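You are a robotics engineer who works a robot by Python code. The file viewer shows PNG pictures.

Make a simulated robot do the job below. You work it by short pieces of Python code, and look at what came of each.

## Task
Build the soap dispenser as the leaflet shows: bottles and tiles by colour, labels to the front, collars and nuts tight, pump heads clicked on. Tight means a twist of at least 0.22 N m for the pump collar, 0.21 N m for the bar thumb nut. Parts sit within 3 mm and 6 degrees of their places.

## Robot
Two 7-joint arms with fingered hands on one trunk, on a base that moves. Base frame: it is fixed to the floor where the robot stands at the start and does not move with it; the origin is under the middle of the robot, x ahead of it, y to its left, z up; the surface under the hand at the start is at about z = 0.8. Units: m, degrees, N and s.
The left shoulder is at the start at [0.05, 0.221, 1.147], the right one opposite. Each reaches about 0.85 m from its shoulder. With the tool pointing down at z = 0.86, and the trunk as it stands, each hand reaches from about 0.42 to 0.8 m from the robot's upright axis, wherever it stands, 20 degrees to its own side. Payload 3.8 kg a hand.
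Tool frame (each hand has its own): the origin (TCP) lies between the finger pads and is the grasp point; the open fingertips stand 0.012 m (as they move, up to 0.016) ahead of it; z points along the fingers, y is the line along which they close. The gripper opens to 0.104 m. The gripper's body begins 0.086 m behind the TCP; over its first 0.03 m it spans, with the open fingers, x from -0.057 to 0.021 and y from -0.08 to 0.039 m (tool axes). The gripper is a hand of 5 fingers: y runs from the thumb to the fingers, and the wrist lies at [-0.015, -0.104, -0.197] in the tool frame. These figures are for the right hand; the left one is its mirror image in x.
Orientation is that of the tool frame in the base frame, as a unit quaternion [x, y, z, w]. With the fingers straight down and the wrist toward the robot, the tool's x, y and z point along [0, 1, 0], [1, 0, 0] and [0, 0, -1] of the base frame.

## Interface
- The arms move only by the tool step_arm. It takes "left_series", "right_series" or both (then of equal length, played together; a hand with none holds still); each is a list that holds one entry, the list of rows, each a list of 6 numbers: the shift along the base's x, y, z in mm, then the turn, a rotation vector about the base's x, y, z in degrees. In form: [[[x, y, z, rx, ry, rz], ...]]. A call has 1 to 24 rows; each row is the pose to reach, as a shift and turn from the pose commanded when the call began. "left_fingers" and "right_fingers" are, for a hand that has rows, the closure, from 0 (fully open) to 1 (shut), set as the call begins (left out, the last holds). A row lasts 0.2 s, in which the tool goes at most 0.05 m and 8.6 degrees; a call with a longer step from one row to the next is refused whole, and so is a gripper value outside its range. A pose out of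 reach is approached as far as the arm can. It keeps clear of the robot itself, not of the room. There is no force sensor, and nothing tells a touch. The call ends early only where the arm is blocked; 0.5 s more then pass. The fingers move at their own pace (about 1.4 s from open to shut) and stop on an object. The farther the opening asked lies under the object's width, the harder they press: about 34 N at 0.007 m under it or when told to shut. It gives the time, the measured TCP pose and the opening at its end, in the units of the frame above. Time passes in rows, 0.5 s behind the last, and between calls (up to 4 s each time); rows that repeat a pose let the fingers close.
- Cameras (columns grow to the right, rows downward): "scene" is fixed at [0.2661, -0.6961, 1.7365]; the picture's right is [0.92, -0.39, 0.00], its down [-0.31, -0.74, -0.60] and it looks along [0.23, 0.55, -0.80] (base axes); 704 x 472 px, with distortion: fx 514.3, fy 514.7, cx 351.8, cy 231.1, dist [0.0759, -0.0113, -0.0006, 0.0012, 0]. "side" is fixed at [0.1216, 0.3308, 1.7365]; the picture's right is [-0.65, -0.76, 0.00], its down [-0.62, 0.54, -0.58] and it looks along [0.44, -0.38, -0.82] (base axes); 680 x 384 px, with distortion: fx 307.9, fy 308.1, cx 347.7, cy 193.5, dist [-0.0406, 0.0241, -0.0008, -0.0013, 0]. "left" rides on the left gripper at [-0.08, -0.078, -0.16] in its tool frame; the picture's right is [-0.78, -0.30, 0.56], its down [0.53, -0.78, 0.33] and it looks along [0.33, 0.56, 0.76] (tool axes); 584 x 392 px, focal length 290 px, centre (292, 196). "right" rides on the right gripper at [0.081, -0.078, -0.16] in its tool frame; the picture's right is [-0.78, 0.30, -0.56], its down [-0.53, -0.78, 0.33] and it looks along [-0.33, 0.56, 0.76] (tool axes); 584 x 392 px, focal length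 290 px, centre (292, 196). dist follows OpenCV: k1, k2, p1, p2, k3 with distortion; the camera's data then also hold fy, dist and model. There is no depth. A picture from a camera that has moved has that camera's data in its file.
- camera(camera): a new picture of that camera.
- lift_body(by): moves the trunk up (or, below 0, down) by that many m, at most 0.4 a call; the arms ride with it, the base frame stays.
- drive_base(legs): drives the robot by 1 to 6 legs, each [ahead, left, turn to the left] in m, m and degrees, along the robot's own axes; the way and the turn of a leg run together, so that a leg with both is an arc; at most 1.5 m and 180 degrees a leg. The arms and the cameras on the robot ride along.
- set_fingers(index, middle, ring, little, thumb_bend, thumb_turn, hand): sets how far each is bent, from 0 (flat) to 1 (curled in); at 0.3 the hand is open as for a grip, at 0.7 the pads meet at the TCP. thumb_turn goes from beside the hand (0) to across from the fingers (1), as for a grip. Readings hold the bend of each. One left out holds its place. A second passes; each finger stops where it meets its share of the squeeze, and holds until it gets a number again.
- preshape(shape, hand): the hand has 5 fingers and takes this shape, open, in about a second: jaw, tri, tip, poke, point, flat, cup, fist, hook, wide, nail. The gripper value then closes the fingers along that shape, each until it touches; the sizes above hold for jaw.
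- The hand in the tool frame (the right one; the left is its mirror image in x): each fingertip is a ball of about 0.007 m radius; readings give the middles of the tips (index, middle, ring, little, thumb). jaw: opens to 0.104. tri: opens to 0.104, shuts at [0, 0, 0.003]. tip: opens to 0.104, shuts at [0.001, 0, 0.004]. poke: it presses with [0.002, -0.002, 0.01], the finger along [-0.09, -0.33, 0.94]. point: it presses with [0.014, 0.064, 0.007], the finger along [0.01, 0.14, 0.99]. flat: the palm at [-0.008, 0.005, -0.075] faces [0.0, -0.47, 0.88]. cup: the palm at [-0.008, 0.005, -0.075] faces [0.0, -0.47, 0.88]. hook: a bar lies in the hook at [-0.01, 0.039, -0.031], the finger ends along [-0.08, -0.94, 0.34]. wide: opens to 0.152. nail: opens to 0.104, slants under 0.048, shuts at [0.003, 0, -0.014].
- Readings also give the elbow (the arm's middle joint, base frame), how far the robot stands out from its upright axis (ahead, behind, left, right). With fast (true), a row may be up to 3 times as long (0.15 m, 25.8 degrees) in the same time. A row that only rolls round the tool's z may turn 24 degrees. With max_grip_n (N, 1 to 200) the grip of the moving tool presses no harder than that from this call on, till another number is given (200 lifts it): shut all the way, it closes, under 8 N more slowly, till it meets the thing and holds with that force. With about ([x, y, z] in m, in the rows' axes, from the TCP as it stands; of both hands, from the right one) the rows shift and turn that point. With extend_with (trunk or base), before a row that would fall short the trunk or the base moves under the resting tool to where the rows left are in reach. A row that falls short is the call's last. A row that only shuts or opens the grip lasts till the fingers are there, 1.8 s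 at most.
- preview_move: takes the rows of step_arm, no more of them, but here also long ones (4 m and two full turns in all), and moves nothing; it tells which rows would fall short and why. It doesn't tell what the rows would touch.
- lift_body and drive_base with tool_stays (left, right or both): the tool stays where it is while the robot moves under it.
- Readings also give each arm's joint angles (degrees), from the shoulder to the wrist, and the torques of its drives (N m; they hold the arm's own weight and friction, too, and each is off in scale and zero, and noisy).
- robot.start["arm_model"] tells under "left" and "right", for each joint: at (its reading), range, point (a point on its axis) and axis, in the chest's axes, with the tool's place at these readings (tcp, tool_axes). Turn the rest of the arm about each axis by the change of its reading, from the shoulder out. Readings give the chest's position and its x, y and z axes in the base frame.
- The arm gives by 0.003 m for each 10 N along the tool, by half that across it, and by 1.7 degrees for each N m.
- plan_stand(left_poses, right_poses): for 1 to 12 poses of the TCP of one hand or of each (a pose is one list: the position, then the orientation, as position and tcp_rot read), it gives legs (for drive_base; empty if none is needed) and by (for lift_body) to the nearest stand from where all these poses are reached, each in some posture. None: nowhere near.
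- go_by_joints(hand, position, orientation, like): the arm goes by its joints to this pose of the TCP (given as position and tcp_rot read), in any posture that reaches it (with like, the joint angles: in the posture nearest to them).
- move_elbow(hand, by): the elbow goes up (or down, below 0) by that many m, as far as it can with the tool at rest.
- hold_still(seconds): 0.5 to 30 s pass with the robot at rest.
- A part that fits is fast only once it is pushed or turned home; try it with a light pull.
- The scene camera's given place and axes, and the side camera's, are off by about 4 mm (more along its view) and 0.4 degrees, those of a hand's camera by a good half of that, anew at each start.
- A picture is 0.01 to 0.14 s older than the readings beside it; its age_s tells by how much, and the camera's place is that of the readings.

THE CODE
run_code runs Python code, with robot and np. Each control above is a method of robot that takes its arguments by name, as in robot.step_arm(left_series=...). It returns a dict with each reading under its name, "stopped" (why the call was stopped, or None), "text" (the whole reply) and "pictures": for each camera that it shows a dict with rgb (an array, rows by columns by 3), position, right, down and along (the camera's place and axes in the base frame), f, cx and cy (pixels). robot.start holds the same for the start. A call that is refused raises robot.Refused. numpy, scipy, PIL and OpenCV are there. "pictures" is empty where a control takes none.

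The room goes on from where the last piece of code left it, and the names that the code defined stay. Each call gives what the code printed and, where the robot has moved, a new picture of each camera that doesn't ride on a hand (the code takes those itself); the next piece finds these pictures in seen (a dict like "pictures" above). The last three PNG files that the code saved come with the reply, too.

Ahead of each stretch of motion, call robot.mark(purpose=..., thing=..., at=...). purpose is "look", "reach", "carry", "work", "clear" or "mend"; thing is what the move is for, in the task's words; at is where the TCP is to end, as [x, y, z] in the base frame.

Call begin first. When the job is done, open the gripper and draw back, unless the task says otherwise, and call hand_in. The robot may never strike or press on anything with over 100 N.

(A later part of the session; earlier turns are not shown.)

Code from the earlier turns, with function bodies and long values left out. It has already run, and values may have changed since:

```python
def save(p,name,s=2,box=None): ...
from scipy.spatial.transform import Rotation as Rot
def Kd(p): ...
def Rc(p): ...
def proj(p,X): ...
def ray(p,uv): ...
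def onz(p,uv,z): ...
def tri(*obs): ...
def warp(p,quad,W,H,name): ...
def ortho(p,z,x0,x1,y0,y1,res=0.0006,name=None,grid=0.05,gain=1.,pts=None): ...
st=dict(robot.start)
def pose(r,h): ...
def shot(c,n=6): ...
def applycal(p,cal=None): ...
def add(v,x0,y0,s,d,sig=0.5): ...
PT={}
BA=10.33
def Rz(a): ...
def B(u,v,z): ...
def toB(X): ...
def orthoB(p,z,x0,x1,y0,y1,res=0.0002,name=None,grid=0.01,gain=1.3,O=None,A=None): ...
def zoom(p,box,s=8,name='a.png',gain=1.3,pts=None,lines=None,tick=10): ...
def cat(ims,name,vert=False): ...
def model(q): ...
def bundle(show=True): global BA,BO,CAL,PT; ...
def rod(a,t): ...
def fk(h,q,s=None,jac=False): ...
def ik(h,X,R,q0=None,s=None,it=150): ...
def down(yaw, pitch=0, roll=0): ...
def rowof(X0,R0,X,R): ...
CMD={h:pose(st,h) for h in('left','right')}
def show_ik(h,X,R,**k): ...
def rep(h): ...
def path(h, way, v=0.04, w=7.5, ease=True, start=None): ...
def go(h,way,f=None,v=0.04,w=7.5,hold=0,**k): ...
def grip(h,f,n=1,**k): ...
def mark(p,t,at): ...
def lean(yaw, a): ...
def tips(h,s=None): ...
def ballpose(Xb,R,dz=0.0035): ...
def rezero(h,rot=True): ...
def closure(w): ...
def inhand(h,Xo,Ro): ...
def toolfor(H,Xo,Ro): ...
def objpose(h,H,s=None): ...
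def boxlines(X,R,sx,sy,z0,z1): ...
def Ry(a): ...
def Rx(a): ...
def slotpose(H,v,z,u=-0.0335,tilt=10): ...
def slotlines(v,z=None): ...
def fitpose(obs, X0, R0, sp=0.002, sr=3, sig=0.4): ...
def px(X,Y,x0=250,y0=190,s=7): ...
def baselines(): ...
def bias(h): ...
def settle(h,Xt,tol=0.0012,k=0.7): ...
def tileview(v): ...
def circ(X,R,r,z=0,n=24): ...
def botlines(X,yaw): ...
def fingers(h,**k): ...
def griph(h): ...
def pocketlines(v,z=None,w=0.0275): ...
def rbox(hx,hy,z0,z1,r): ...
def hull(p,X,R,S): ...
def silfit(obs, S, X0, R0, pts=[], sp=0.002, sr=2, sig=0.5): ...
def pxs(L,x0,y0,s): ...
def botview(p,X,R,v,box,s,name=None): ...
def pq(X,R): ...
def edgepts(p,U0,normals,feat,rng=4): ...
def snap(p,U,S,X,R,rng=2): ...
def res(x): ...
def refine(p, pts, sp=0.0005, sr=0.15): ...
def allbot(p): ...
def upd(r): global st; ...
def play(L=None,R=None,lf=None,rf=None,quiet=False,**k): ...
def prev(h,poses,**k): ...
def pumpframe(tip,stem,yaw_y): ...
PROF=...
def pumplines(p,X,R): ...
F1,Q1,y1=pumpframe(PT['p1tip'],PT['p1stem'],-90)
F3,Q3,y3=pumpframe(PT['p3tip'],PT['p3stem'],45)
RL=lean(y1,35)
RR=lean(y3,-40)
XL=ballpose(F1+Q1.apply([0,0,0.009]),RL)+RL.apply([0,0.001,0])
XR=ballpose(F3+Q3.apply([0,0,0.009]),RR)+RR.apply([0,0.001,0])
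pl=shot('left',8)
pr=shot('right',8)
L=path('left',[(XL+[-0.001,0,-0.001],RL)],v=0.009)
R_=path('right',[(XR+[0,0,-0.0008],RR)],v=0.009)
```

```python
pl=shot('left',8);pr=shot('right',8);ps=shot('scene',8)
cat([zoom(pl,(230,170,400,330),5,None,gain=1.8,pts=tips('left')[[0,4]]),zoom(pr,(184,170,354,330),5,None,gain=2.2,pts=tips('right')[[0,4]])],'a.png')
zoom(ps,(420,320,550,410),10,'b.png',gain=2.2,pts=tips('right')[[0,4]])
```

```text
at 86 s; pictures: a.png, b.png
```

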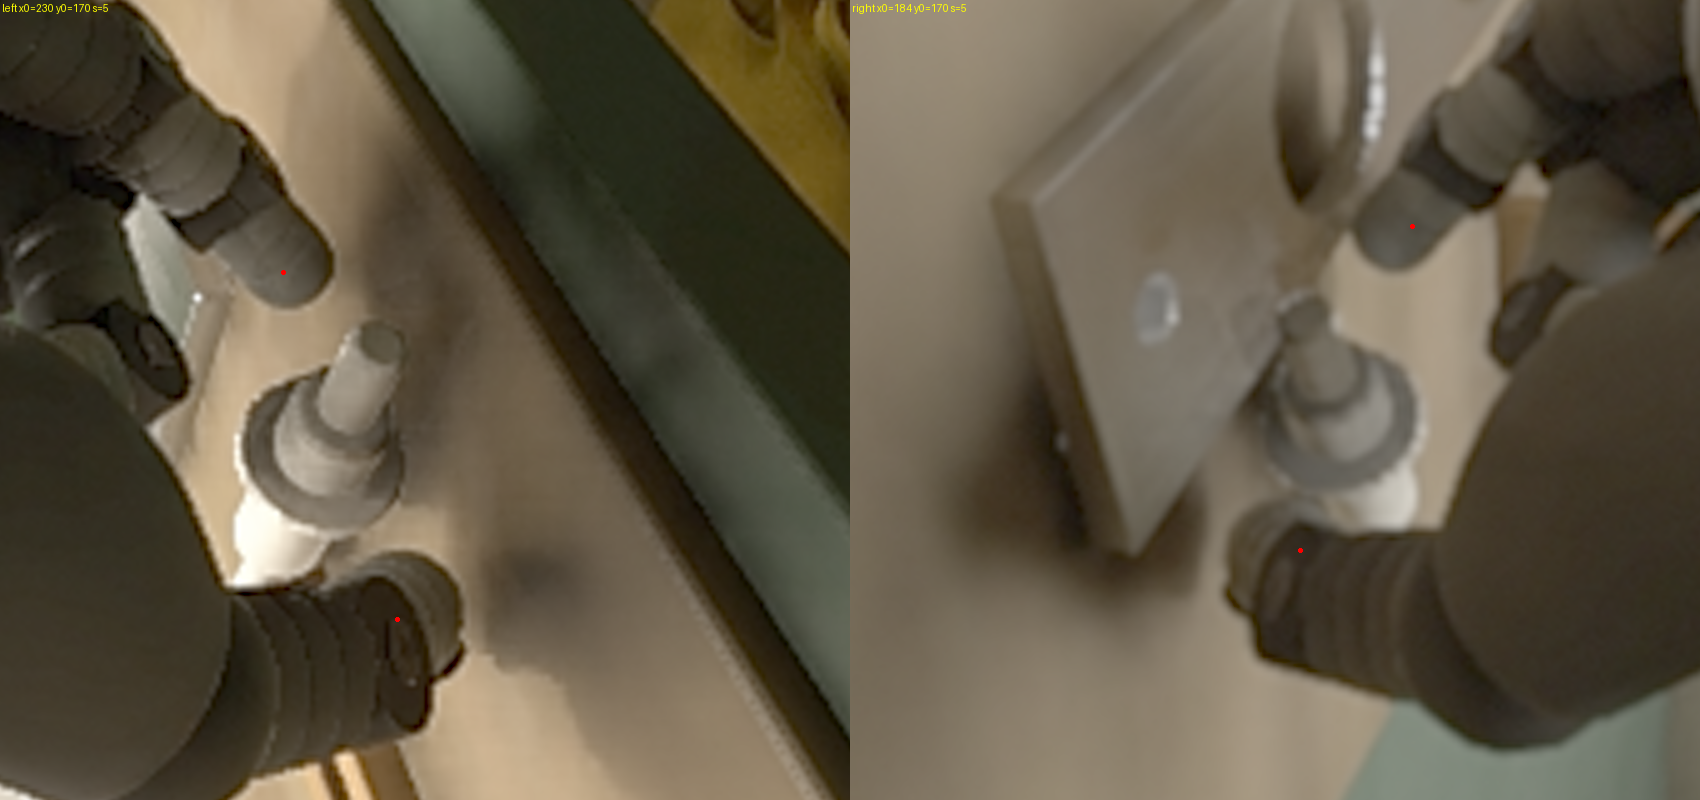

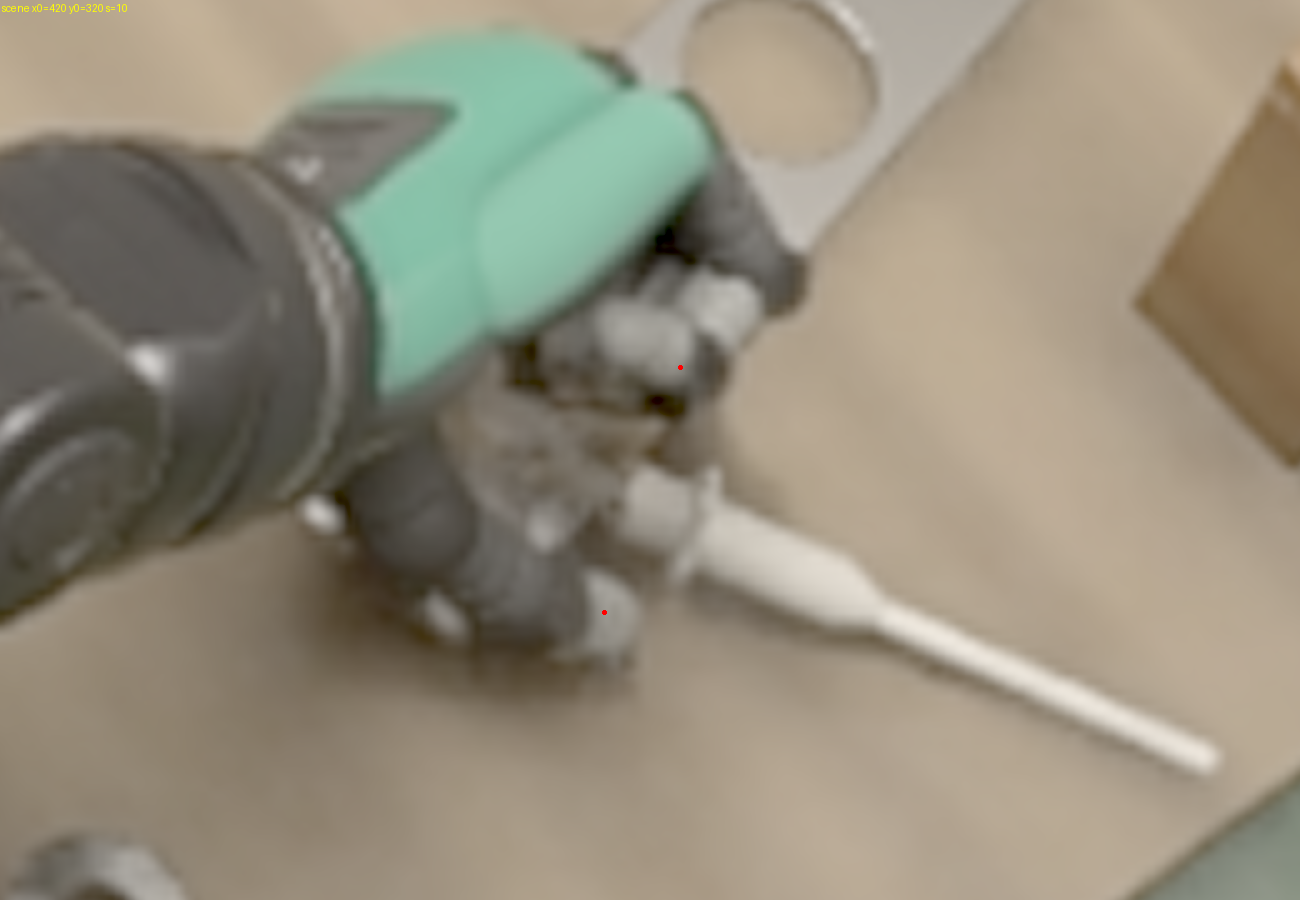

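```python
play(L=[CMD['left']],R=[CMD['right']],lf=1,rf=1)
print(tips('left')[[0,4]],F1+Q1.apply([0,0,0.009]));print(tips('right')[[0,4]],F3+Q3.apply([0,0,0.009]))
pl=shot('left',8);pr=shot('right',8)
cat([zoom(pl,(230,170,400,330),5,None,gain=1.6,lines=pumplines(pl,F1,Q1),pts=tips('left')[[0,4]]),zoom(pr,(184,170,354,330),5,None,gain=2,lines=pumplines(pr,F3,Q3),pts=tips('right')[[0,4]])],'a.png')
```

```text
left t 88.2 B [-134.1  194.6  825.7] err [-0.9  0.6  0.9] [-0.3  0.1  0.1] open 0.0091 q [94.4, 58.9, -119.2, 136.5, 20.5, -32.1, 9.7] tq [10.66, 0.38, 6.43, 2.41, -0.38, 0.62, 0.07]
right t 88.2 B [  20.3 -331.4  824.9] err [-0.7 -0.3  1.2] [ 0. -0.  0.] open 0.0103 q [38.3, 61.0, -36.0, 85.4, 51.7, -34.7, -37.1] tq [8.24, 9.53, 9.6, 5.16, 0.03, 1.29, 0.25]
[[0.3829 0.043  0.8209]
 [0.3873 0.066  0.8244]] [0.3883 0.053  0.8229]
[[ 0.6398 -0.4317  0.8212]
 [ 0.6216 -0.4472  0.8225]] [ 0.6316 -0.4395  0.8218]
at 88 s; pictures: scene, side, a.png
```

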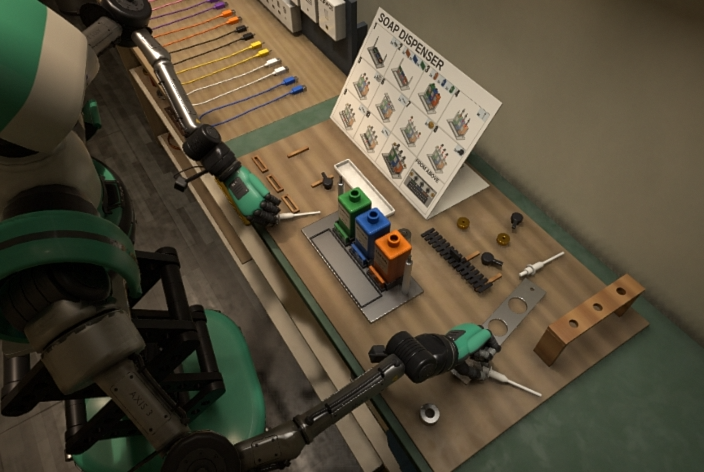

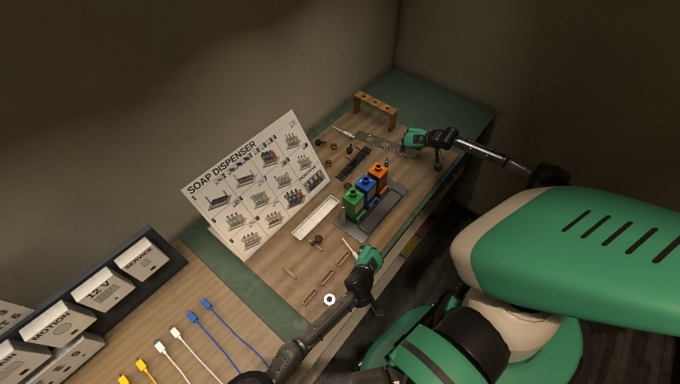

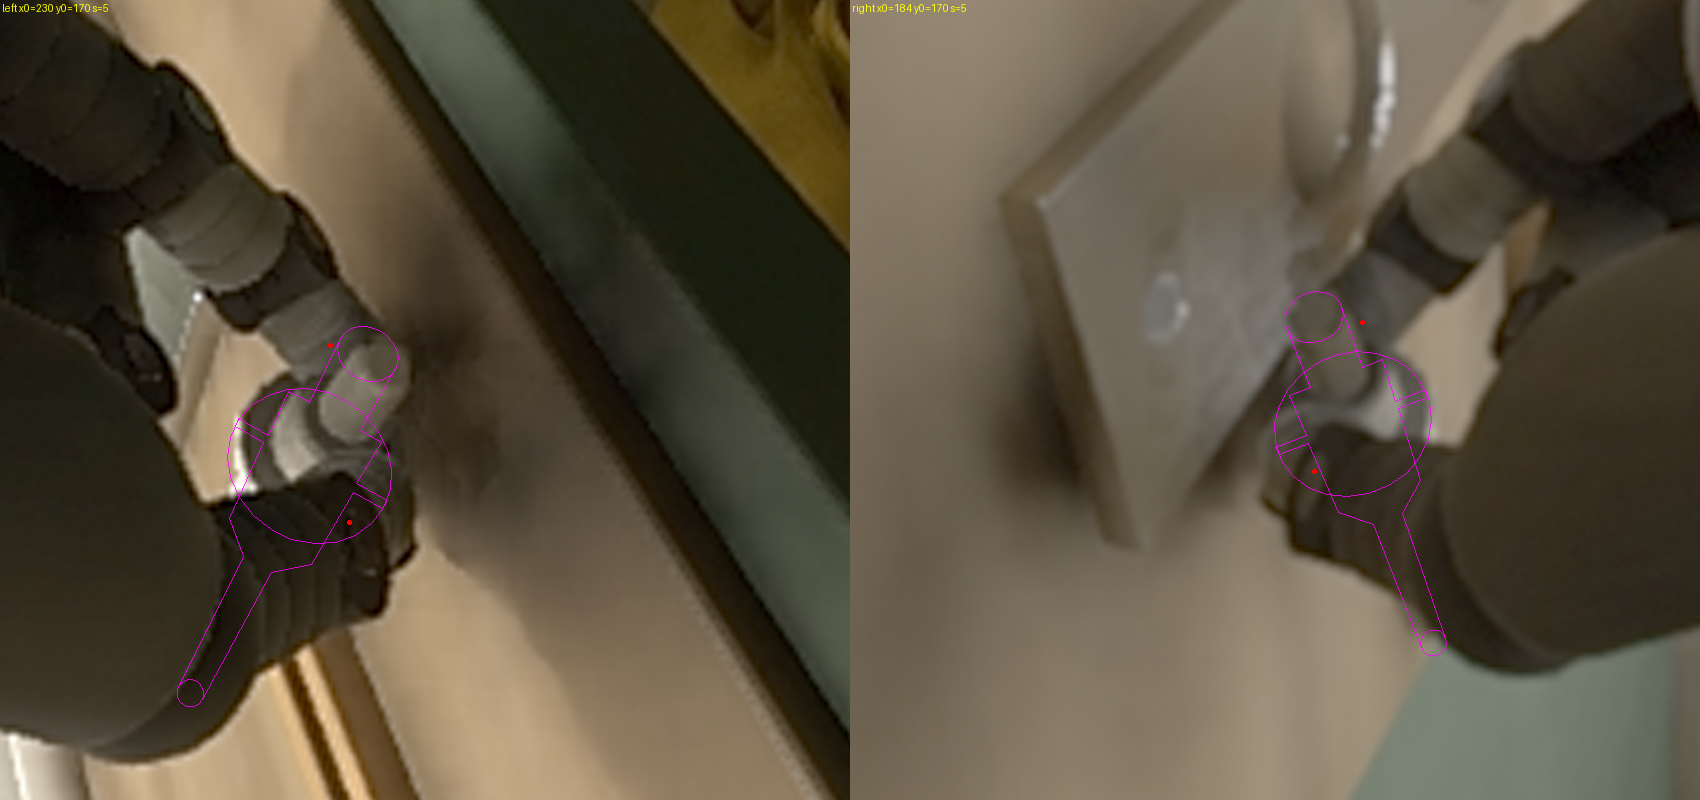

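```python
mark('mend','left pump',CMD['left'][0])
grip('left',0.72)
pl=shot('left',8);ps=shot('scene',8);pd=shot('side',8)
cat([zoom(pl,(250,210,340,310),7,None,gain=1.6,pts=tips('left')[[0,4]]),zoom(ps,(265,195,330,235),10,None),zoom(pd,(335,230,370,275),14,None)],'a.png')
```

```text
left t 89.7 B [-134.1  194.6  825.7] err [-0.9  0.6  0.9] [-0.2  0.2  0.1] open 0.03 q [94.4, 58.8, -119.2, 136.5, 20.5, -32.1, 9.7] tq [10.55, -0.26, 5.61, 2.13, -0.32, 0.51, 0.13]
at 90 s; pictures: scene, side, a.png
```

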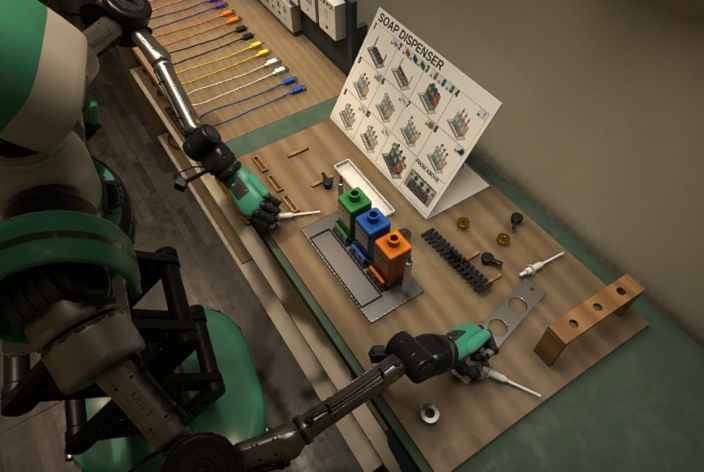

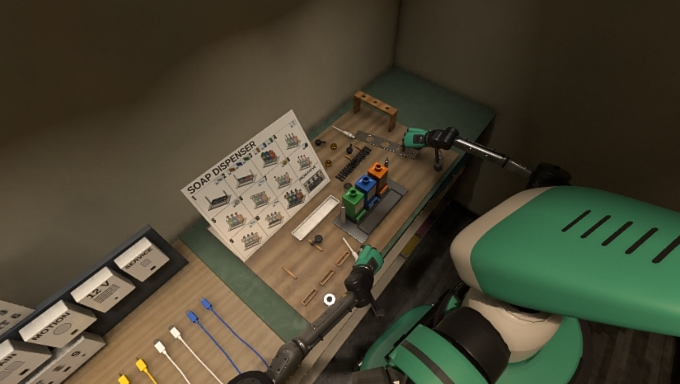

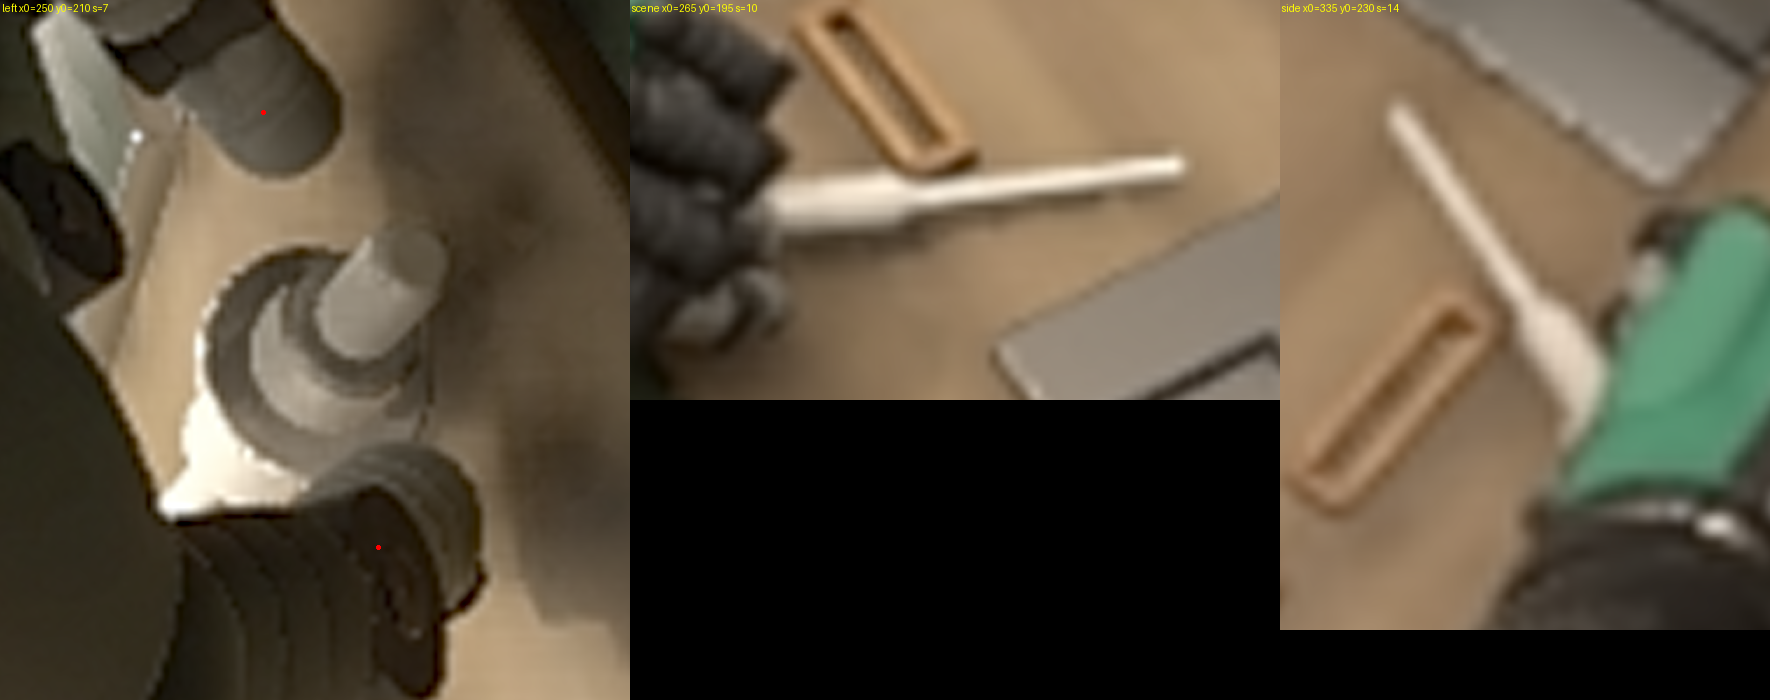

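```python
X1,R1=fitpose([(pl,[0,0,0.0297],px(411,260,250,210,7)),(pl,[0,0,0.001],px(318,360,250,210,7)),(ps,[0,0,-0.0953],px(1184-630,165,265,195,10)),(pd,[0,0,-0.0953],px(1394-1280,103,335,230,14)),(ps,[0,0,-0.035],px(915-630,195,265,195,10))],F1,Q1,sp=[0.0007,0.004,0.003],sr=[10,0.5,0.01])
F1,Q1,y1=pumpframe(X1+R1.apply([0,0,-0.0953]),X1+R1.apply([0,0,0.0297]),-90);print(F1,y1)
RL=lean(y1,35);gp=F1+Q1.apply([0,0,0.0075]);XL=ballpose(gp,RL)+RL.apply([0,0.001,0])
go('left',[(XL+bias('left')*0.6,RL)],w=4)
print(tips('left')[[0,4]],gp)
grip('left',1)
print(tips('left')[[0,4]],gp)
pl=shot('left',8);ps=shot('scene',8)
cat([zoom(pl,(250,210,340,310),7,None,gain=1.6,pts=tips('left')[[0,4]],lines=pumplines(pl,F1,Q1)),zoom(ps,(265,195,330,235),10,None,lines=pumplines(ps,F1,Q1))],'a.png')
```

```text
fit [ 0.9 -0.9  2. ] [8.6 0.4 0. ] res px [ 0.1 -0.2 -0.6  0.5 -0.5  0.2  0.4  0.8  0.6  0.4]
[0.3952 0.0537 0.8213] -99.80603728204174
left t 90.9 B [-130.8  195.4  822.5] err [ 1.3  0.  -1.8] [-0.2  0.1  0. ] open 0.0302 q [103.0, 58.4, -126.9, 133.8, 30.3, -21.2, -2.4] tq [11.69, -0.75, 6.42, 2.34, -0.07, 0.68, 0.16]
[[0.3848 0.0323 0.8193]
 [0.3943 0.0755 0.8213]] [0.3878 0.055  0.8219]
left t 92.4 B [-131.   195.3  822.5] err [ 1.1 -0.1 -1.8] [-0.2  0.2  0.1] open 0.0082 q [103.0, 58.4, -126.8, 133.8, 30.3, -21.2, -2.3] tq [11.32, -0.84, 6.39, 1.7, -0.14, 0.74, 0.07]
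[[0.3863 0.0438 0.8188]
 [0.3912 0.0658 0.8193]] [0.3878 0.055  0.8219]
at 92 s; pictures: scene, side, a.png
```

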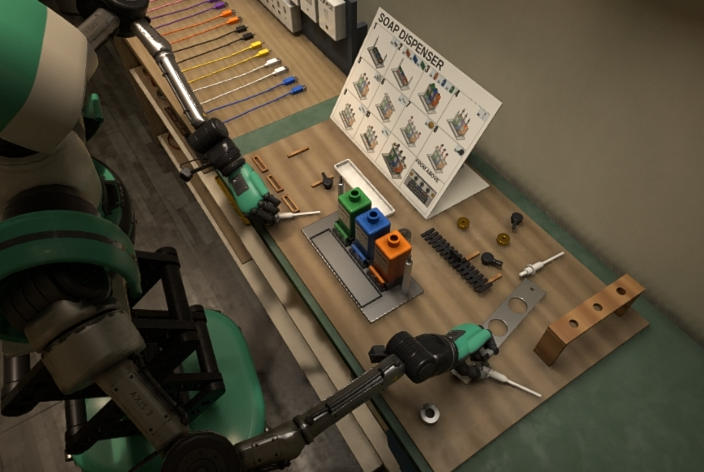

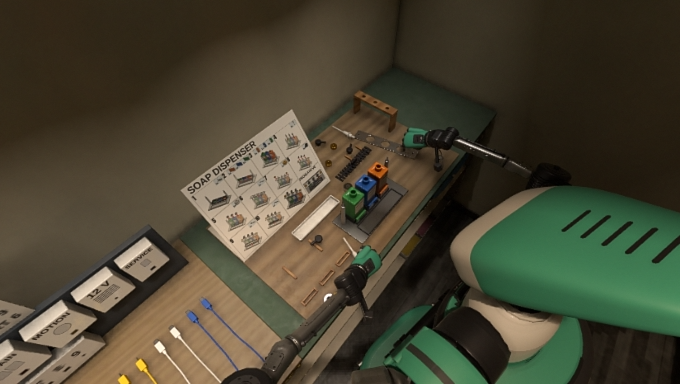

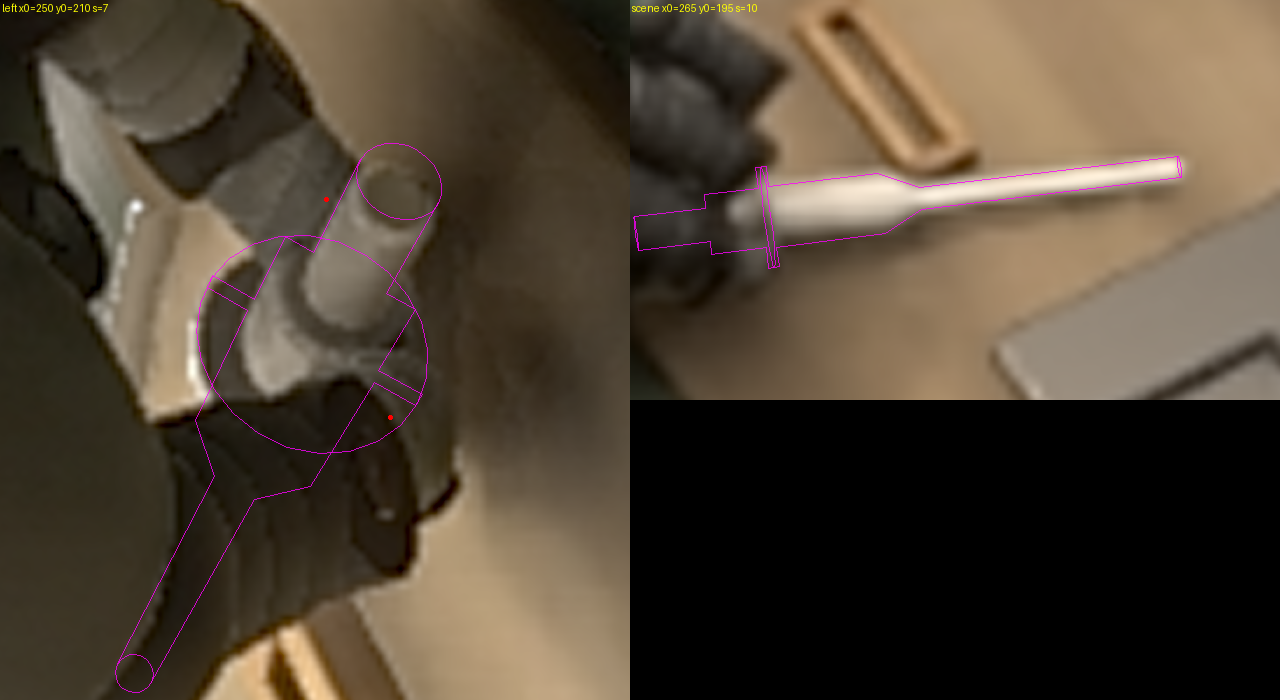

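```python
H1=inhand('left',F1,Q1);H3=inhand('right',F3,Q3)
def upright(H,yaw):
    # tool orientation that stands the held thing's z axis upright, closing line heading yaw
    a=H[1].apply([0,0,1]); y=np.array([0,1.,0]); y=y-a*(a@y); y/=np.linalg.norm(y)
    yw=Rz(yaw).apply([1,0,0]); zw=np.array([0,0,1.])
    return Rot.from_matrix(np.array([np.cross(yw,zw),yw,zw]).T@np.array([np.cross(y,a),y,a]))
def tipat(H,T,R,l=0.0953): return np.asarray(T)-R.apply(H[0]+H[1].apply([0,0,-l])),R
RLi=upright(H1,-30);RRi=upright(H3,50)
mark('carry','two pumps',tipat(H1,PT['nG']-[0,0,0.094],RLi)[0])
XL0=CMD['left'][0];XR0=CMD['right'][0]
WL=[(XL0+[0.002,0,0.025],lean(y1,34)),(np.array([0.425,0.07,0.94]),lean(-80,5)),(np.array([0.485,0.03,1.06]),lean(-50,-35)),tipat(H1,PT['nG']+[-0.003,0.01,0.02],RLi),tipat(H1,PT['nG']+[0,0,0.012],RLi)]
WR=[(XR0+[0,0,0.03],RR),(np.array([0.615,-0.39,0.96]),lean(45,-8)),(np.array([0.585,-0.31,1.065]),lean(49,36)),tipat(H3,B(0,-0.15,0.975),RRi)]
prev('left',WL);prev('right',WR)
L=path('left',WL,v=0.035,w=7.5);R_=path('right',WR,v=0.03,w=6.5)
print(len(L),len(R_))
play(L=L[:7],R=R_[:7])
pl=shot('left',4);pr=shot('right',4)
cat([zoom(pl,(200,190,380,392),4,None,gain=1.6,lines=pumplines(pl,*objpose('left',H1))),zoom(pr,(204,190,384,392),4,None,gain=2,lines=pumplines(pr,*objpose('right',H3)))],'a.png')
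```

```text
every row is in reach
every row is in reach
18 16
left t 94.3 B [-84.3 198.1 954.5] err [ 0.3 -0.1 -0.4] [-0.   0.2  0. ] open 0.0076 q [122.0, 53.0, -115.9, 117.3, 115.0, -42.0, -24.4] tq [14.1, -1.98, 7.54, -1.58, 0.19, 0.88, 0.1]
right t 94.3 B [  14.3 -276.3  967.2] err [ 1.7 -0.3 -0.7] [ 0.1 -0.1  0.1] open 0.0101 q [66.3, 52.8, -33.2, 69.8, 82.2, -79.4, -42.9] tq [10.78, 5.83, 7.75, 6.31, 0.33, 1.03, 0.27]
at 94 s; pictures: scene, side, a.png
```

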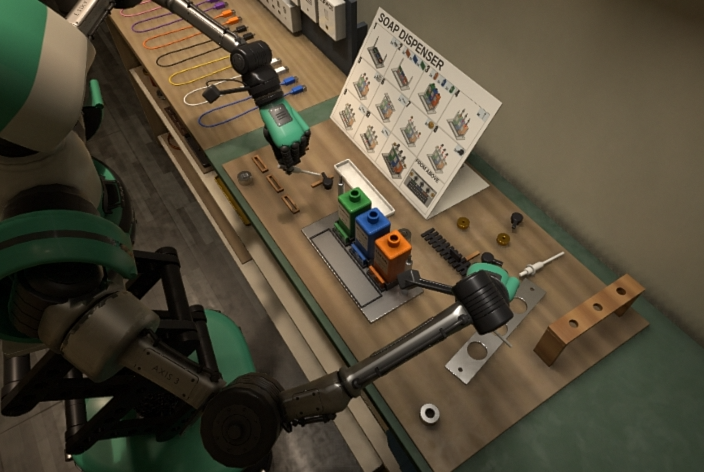

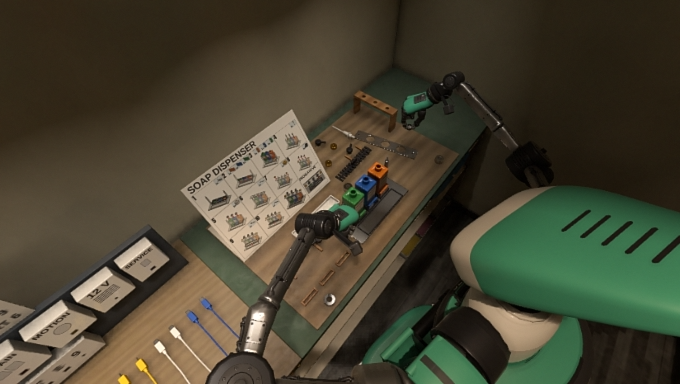

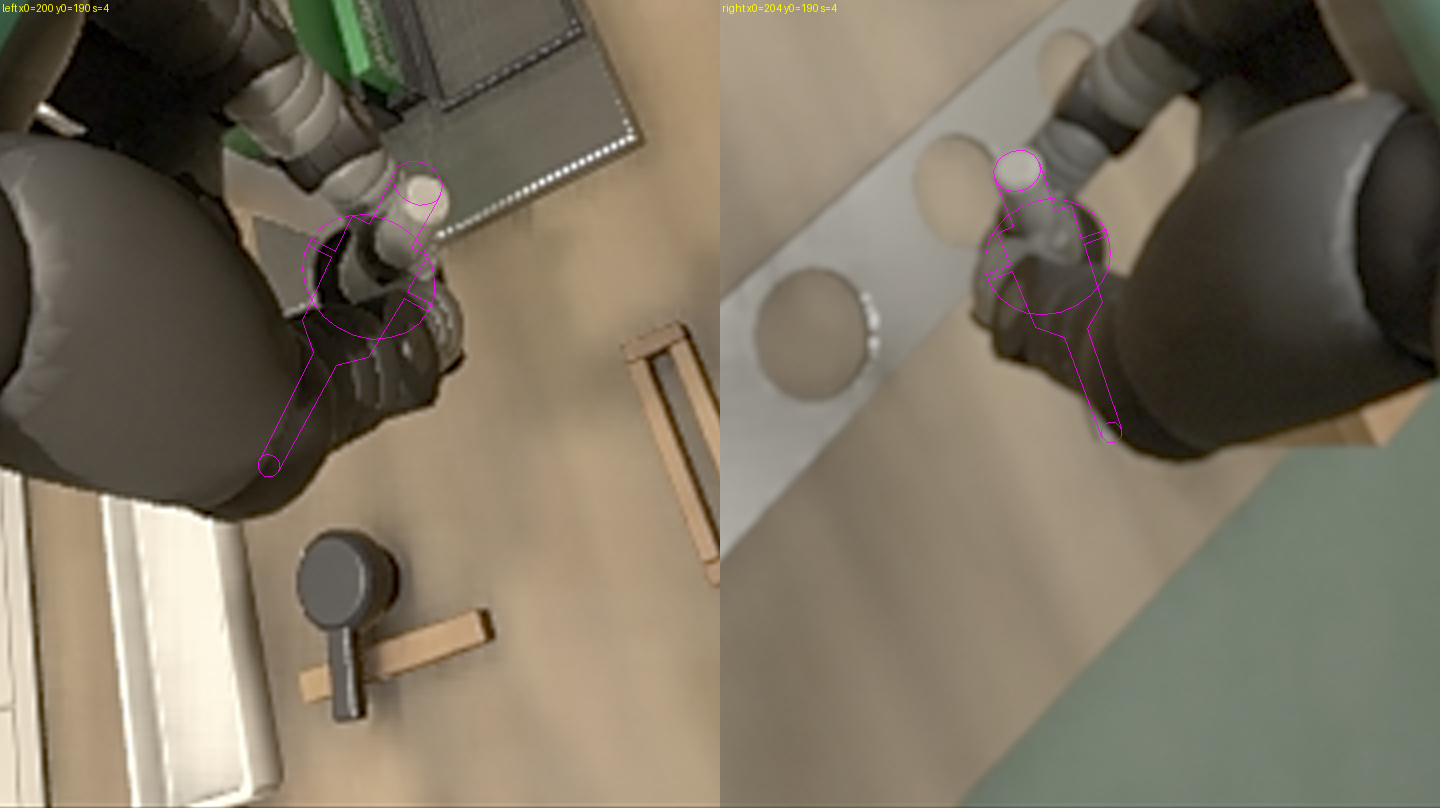

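```python
play(L=L[7:],R=R_[7:])
pl=shot('left',6);pr=shot('right',6);ps=shot('scene',8);pd=shot('side',8)
def pv(p,box,s):
    return zoom(p,box,s,None,gain=1.6,lines=pumplines(p,*objpose('left',H1))+pumplines(p,*objpose('right',H3))+[circ(PT[k],Rz(0),0.0075) for k in('nG','nB','nO')])
cat([pv(ps,(320,110,470,280),6),pv(pd,(325,130,415,215),10)],'a.png')
cat([pv(pl,(200,100,400,392),3.5),pv(pr,(60,60,384,392),3)],'b.png')
```

```text
left t 97.0 B [   3.    68.2 1058.8] err [ 1.1  1.4 -0.8] [-0.   0.1  0.1] open 0.0076 q [109.9, 37.0, -102.2, 87.7, 140.1, -36.2, 15.1] tq [18.4, -0.09, 8.17, -1.61, 0.41, 0.86, 0.16]
right t 97.0 B [   3.3 -151.6 1083.2] err [1.1 0.7 0.9] [-0.  -0.2 -0.2] open 0.0101 q [93.3, 27.6, -32.0, 23.3, 93.7, -112.3, -28.3] tq [13.47, 1.81, 3.12, 8.01, 0.73, 0.27, 0.11]
at 97 s; pictures: scene, side, a.png, b.png
```

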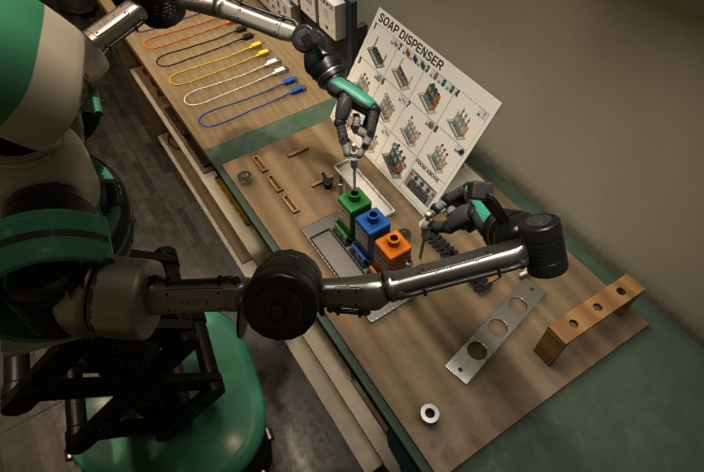

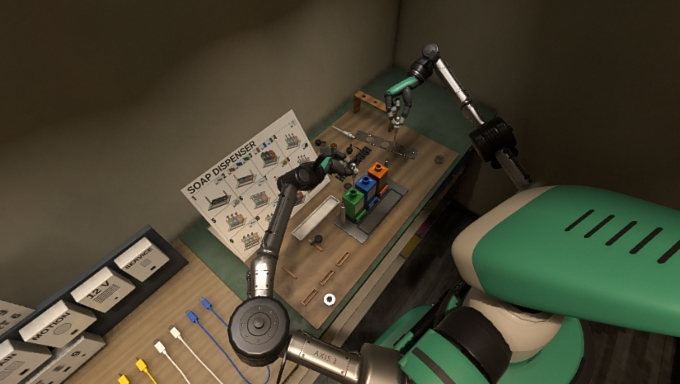

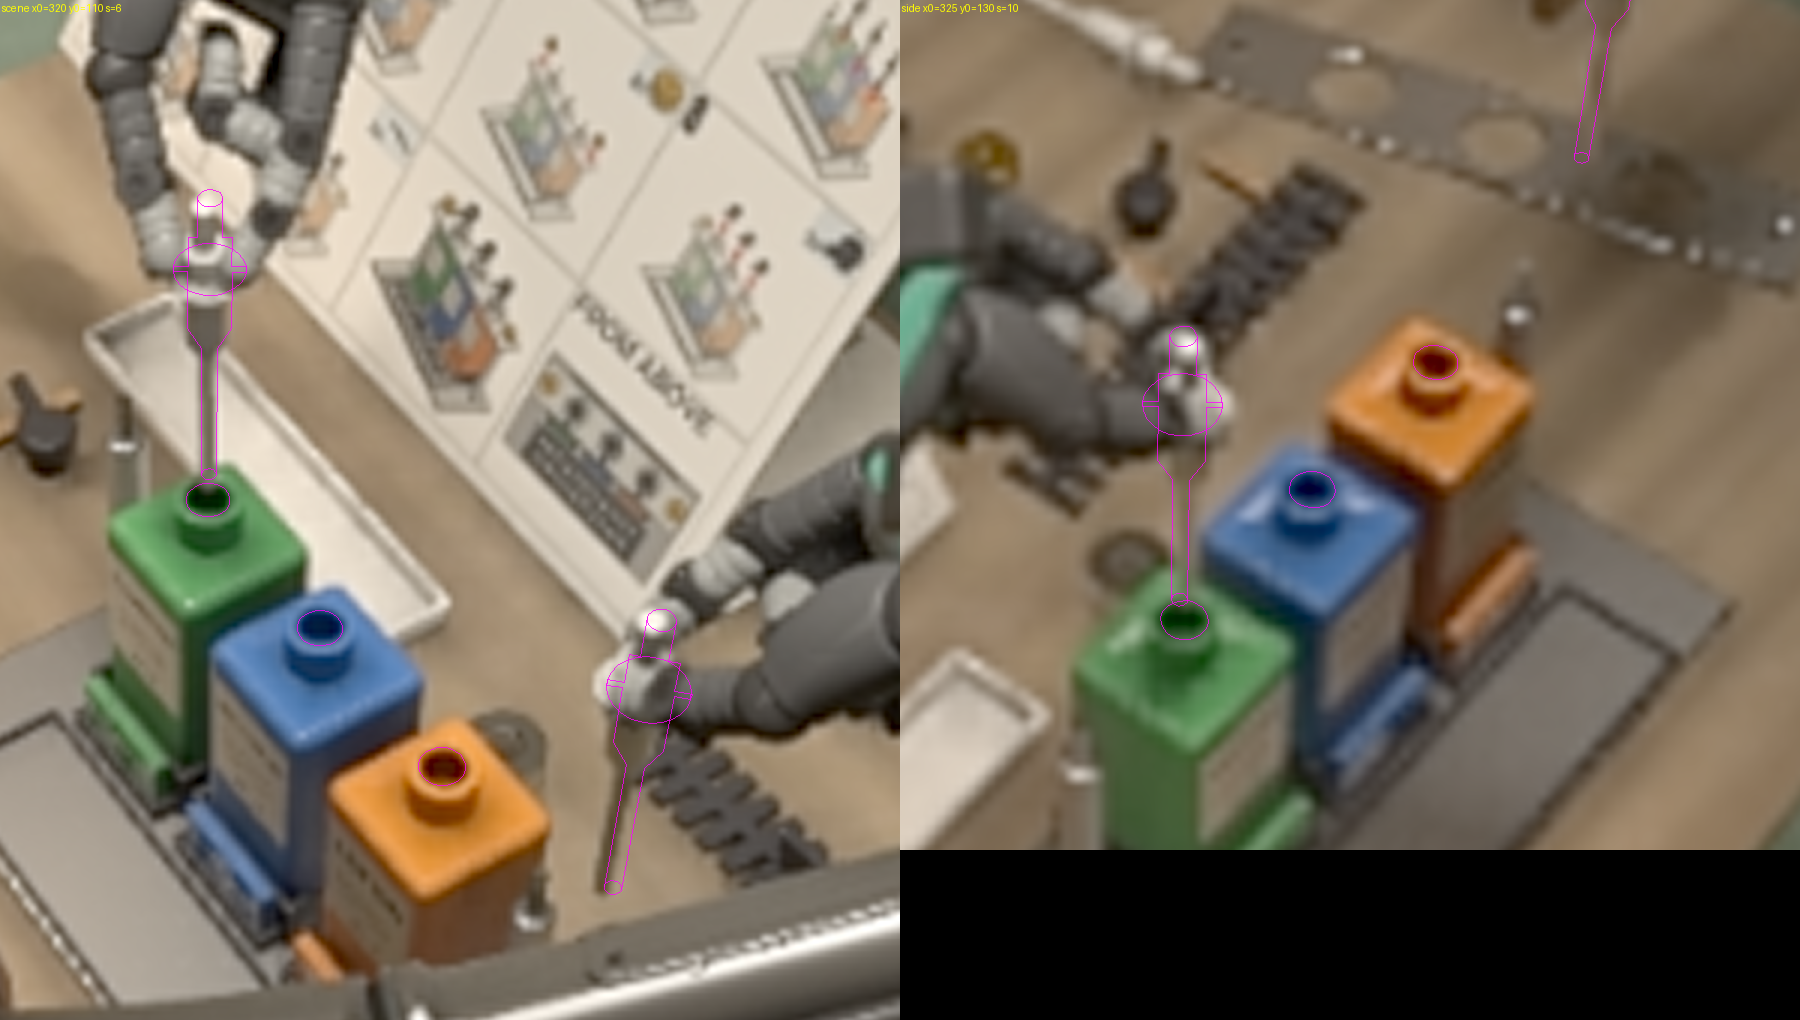

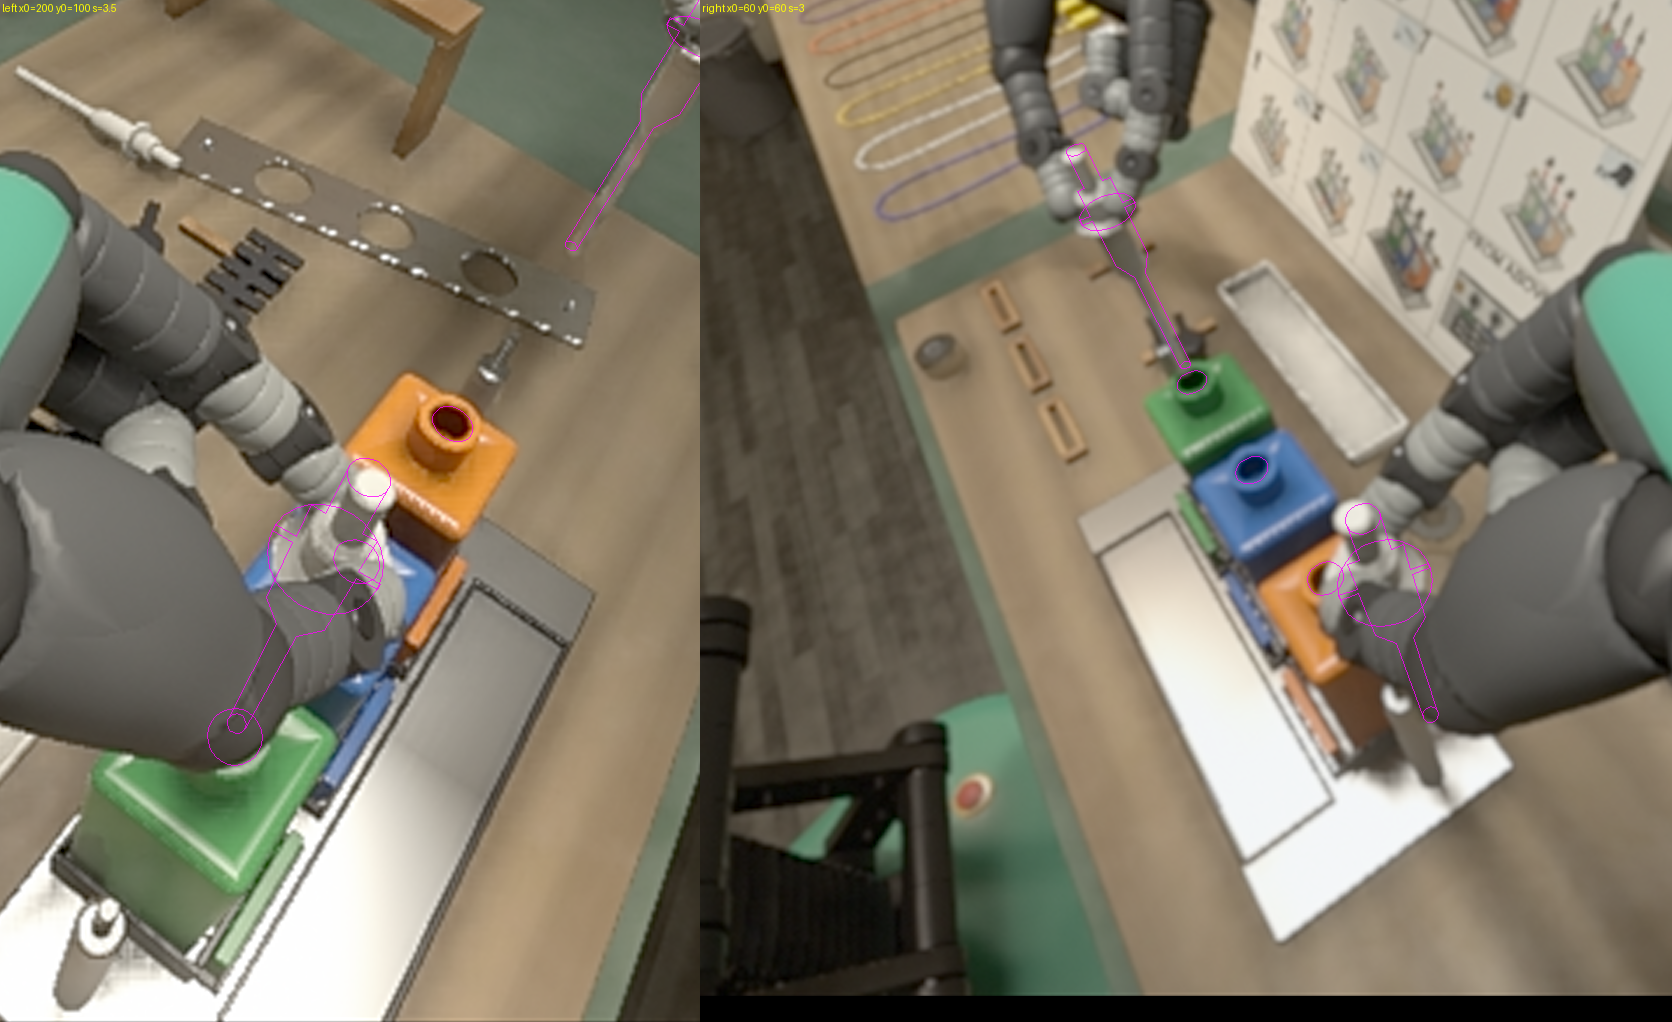

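```python
X1,R1=fitpose([(ps,[0,0,0.0297],px(207,207,320,110,6)),(pd,[0,0,0.0297],px(283,346,325,130,10)),(pl,[0,0,0.0297],px(374,490,200,100,3.5)),(pr,[0,0,0.0297],px(376,155,60,60,3)),(pr,[0,0,0],px(403,218,60,60,3)),(ps,[0,0,-0.0953],px(206,484,320,110,6)),(pr,[0,0,-0.0953],px(485,374,60,60,3)),(pd,[0,0,0],px(289,412,325,130,10))],*objpose('left',H1),sp=0.003,sr=[3,3,.01],sig=0.6)
print(toB(X1),toB(X1+R1.apply([0,0,-0.0953])))
H1=inhand('left',X1,R1); RLi=upright(H1,-30)
b=bias('left')*0.6
go('left',[(tipat(H1,PT['nG']+[0,0,z],RLi)[0]+b,RLi) for z in(0.005,-0.062)],v=0.014)
ps=shot('scene',8);pd=shot('side',8);pr=shot('right',6)
print(toB(objpose('left',H1)[0]))
cat([pv(ps,(335,150,380,215),12),pv(pd,(335,160,375,210),14),pv(pr,(180,120,260,210),8)],'a.png')
```

```text
fit [ 1.5 -1.2 -1.9] [ 0.5 -1.2 -0. ] res px [-0.3 -0.4  0.5 -0.2 -0.2 -0.1 -0.7  0.3  0.8  0.   0.1  0.3 -0.3 -0.3
 -0.  -0.1]
[-0.0001  0.0681  1.049 ] [-0.0011  0.0661  0.9537]
left t 98.9 B [  3.1  67.8 990. ] err [0.3 1.4 2. ] [-0.4 -0.1  0.3] open 0.0065 q [103.0, 36.3, -103.9, 87.4, 138.7, -31.3, 9.6] tq [19.03, 0.24, 8.5, -1.11, 0.44, 0.73, 0.12]
[0.0001 0.0678 0.9802]
at 99 s; pictures: scene, side, a.png
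```

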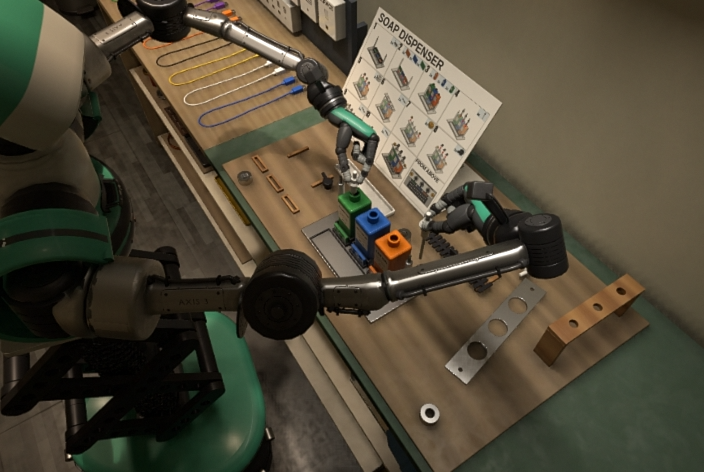

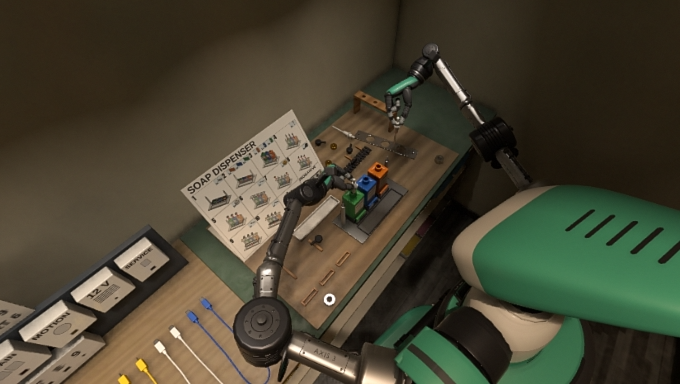

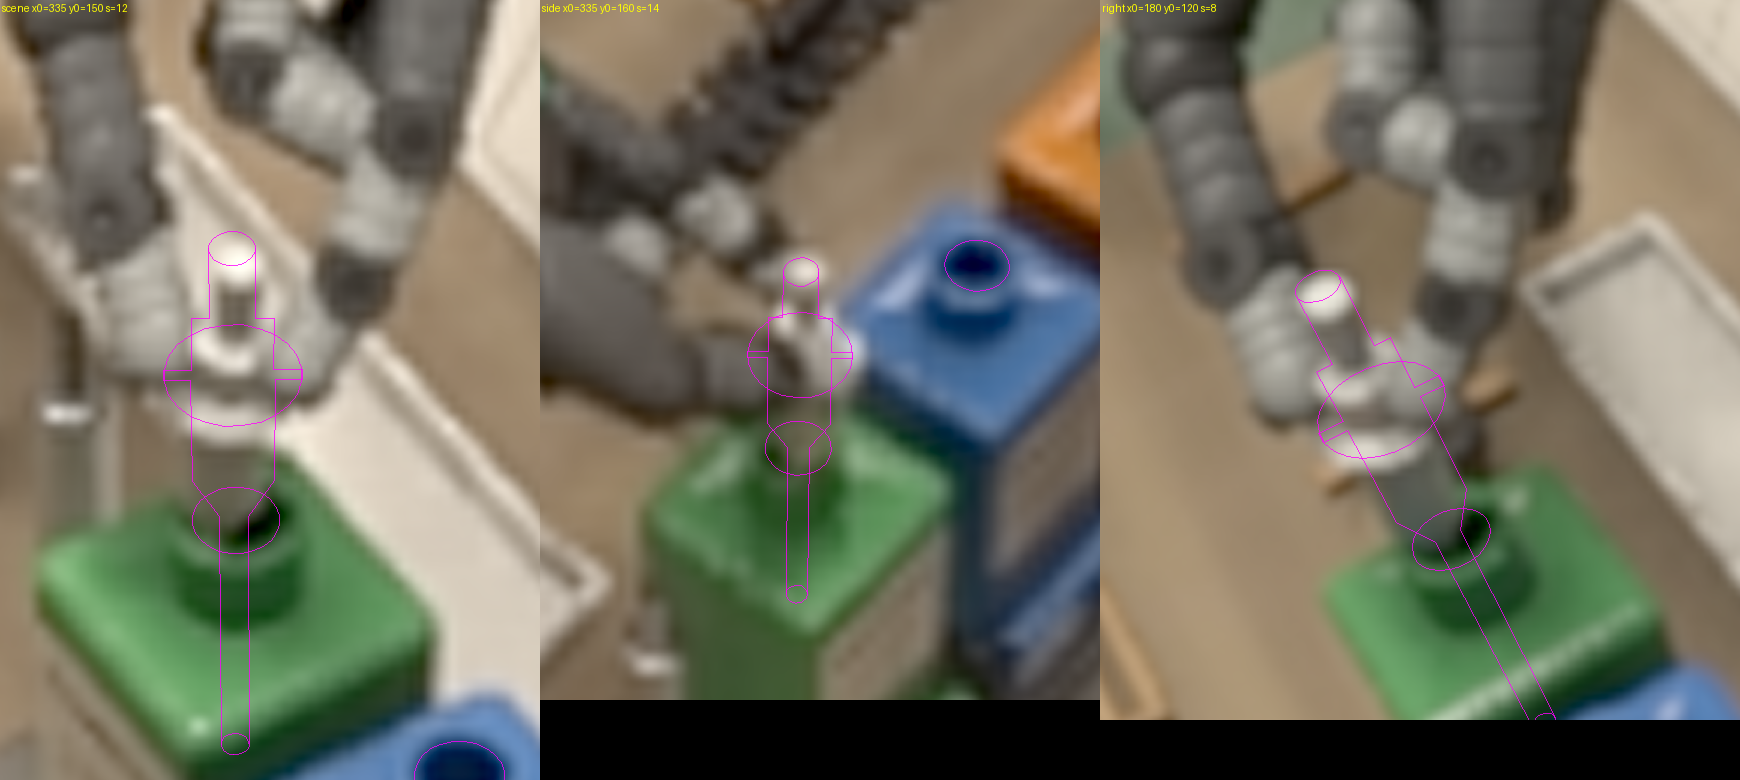

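```python
X,R=CMD['left']; d=Rz(BA).apply([0.0009,0.0003,0])
z0=objpose('left',H1)[0][2]-(PT['nG'][2]+0.0012)
play(L=[(X+d+[0,0,-z],R) for z in(0.005,0.011,0.019,0.027,z0-0.002,z0)])
print(toB(objpose('left',H1)[0]))
ps=shot('scene',8);pd=shot('side',8);pr=shot('right',6)
cat([zoom(ps,(335,160,380,225),12,None),zoom(pd,(335,165,375,215),14,None),zoom(pr,(180,130,260,220),8,None)],'a.png')
```

```text
left t 100.4 B [  4.   66.8 955.5] err [0.4 0.1 2.1] [-0.4  0.   0.2] open 0.0075 q [98.1, 35.7, -102.7, 85.9, 137.7, -29.8, 6.6] tq [15.88, -0.13, 7.13, -0.08, 0.1, 0.44, -0.03]
[0.0009 0.0669 0.9457]
at 100 s; pictures: scene, side, a.png
```

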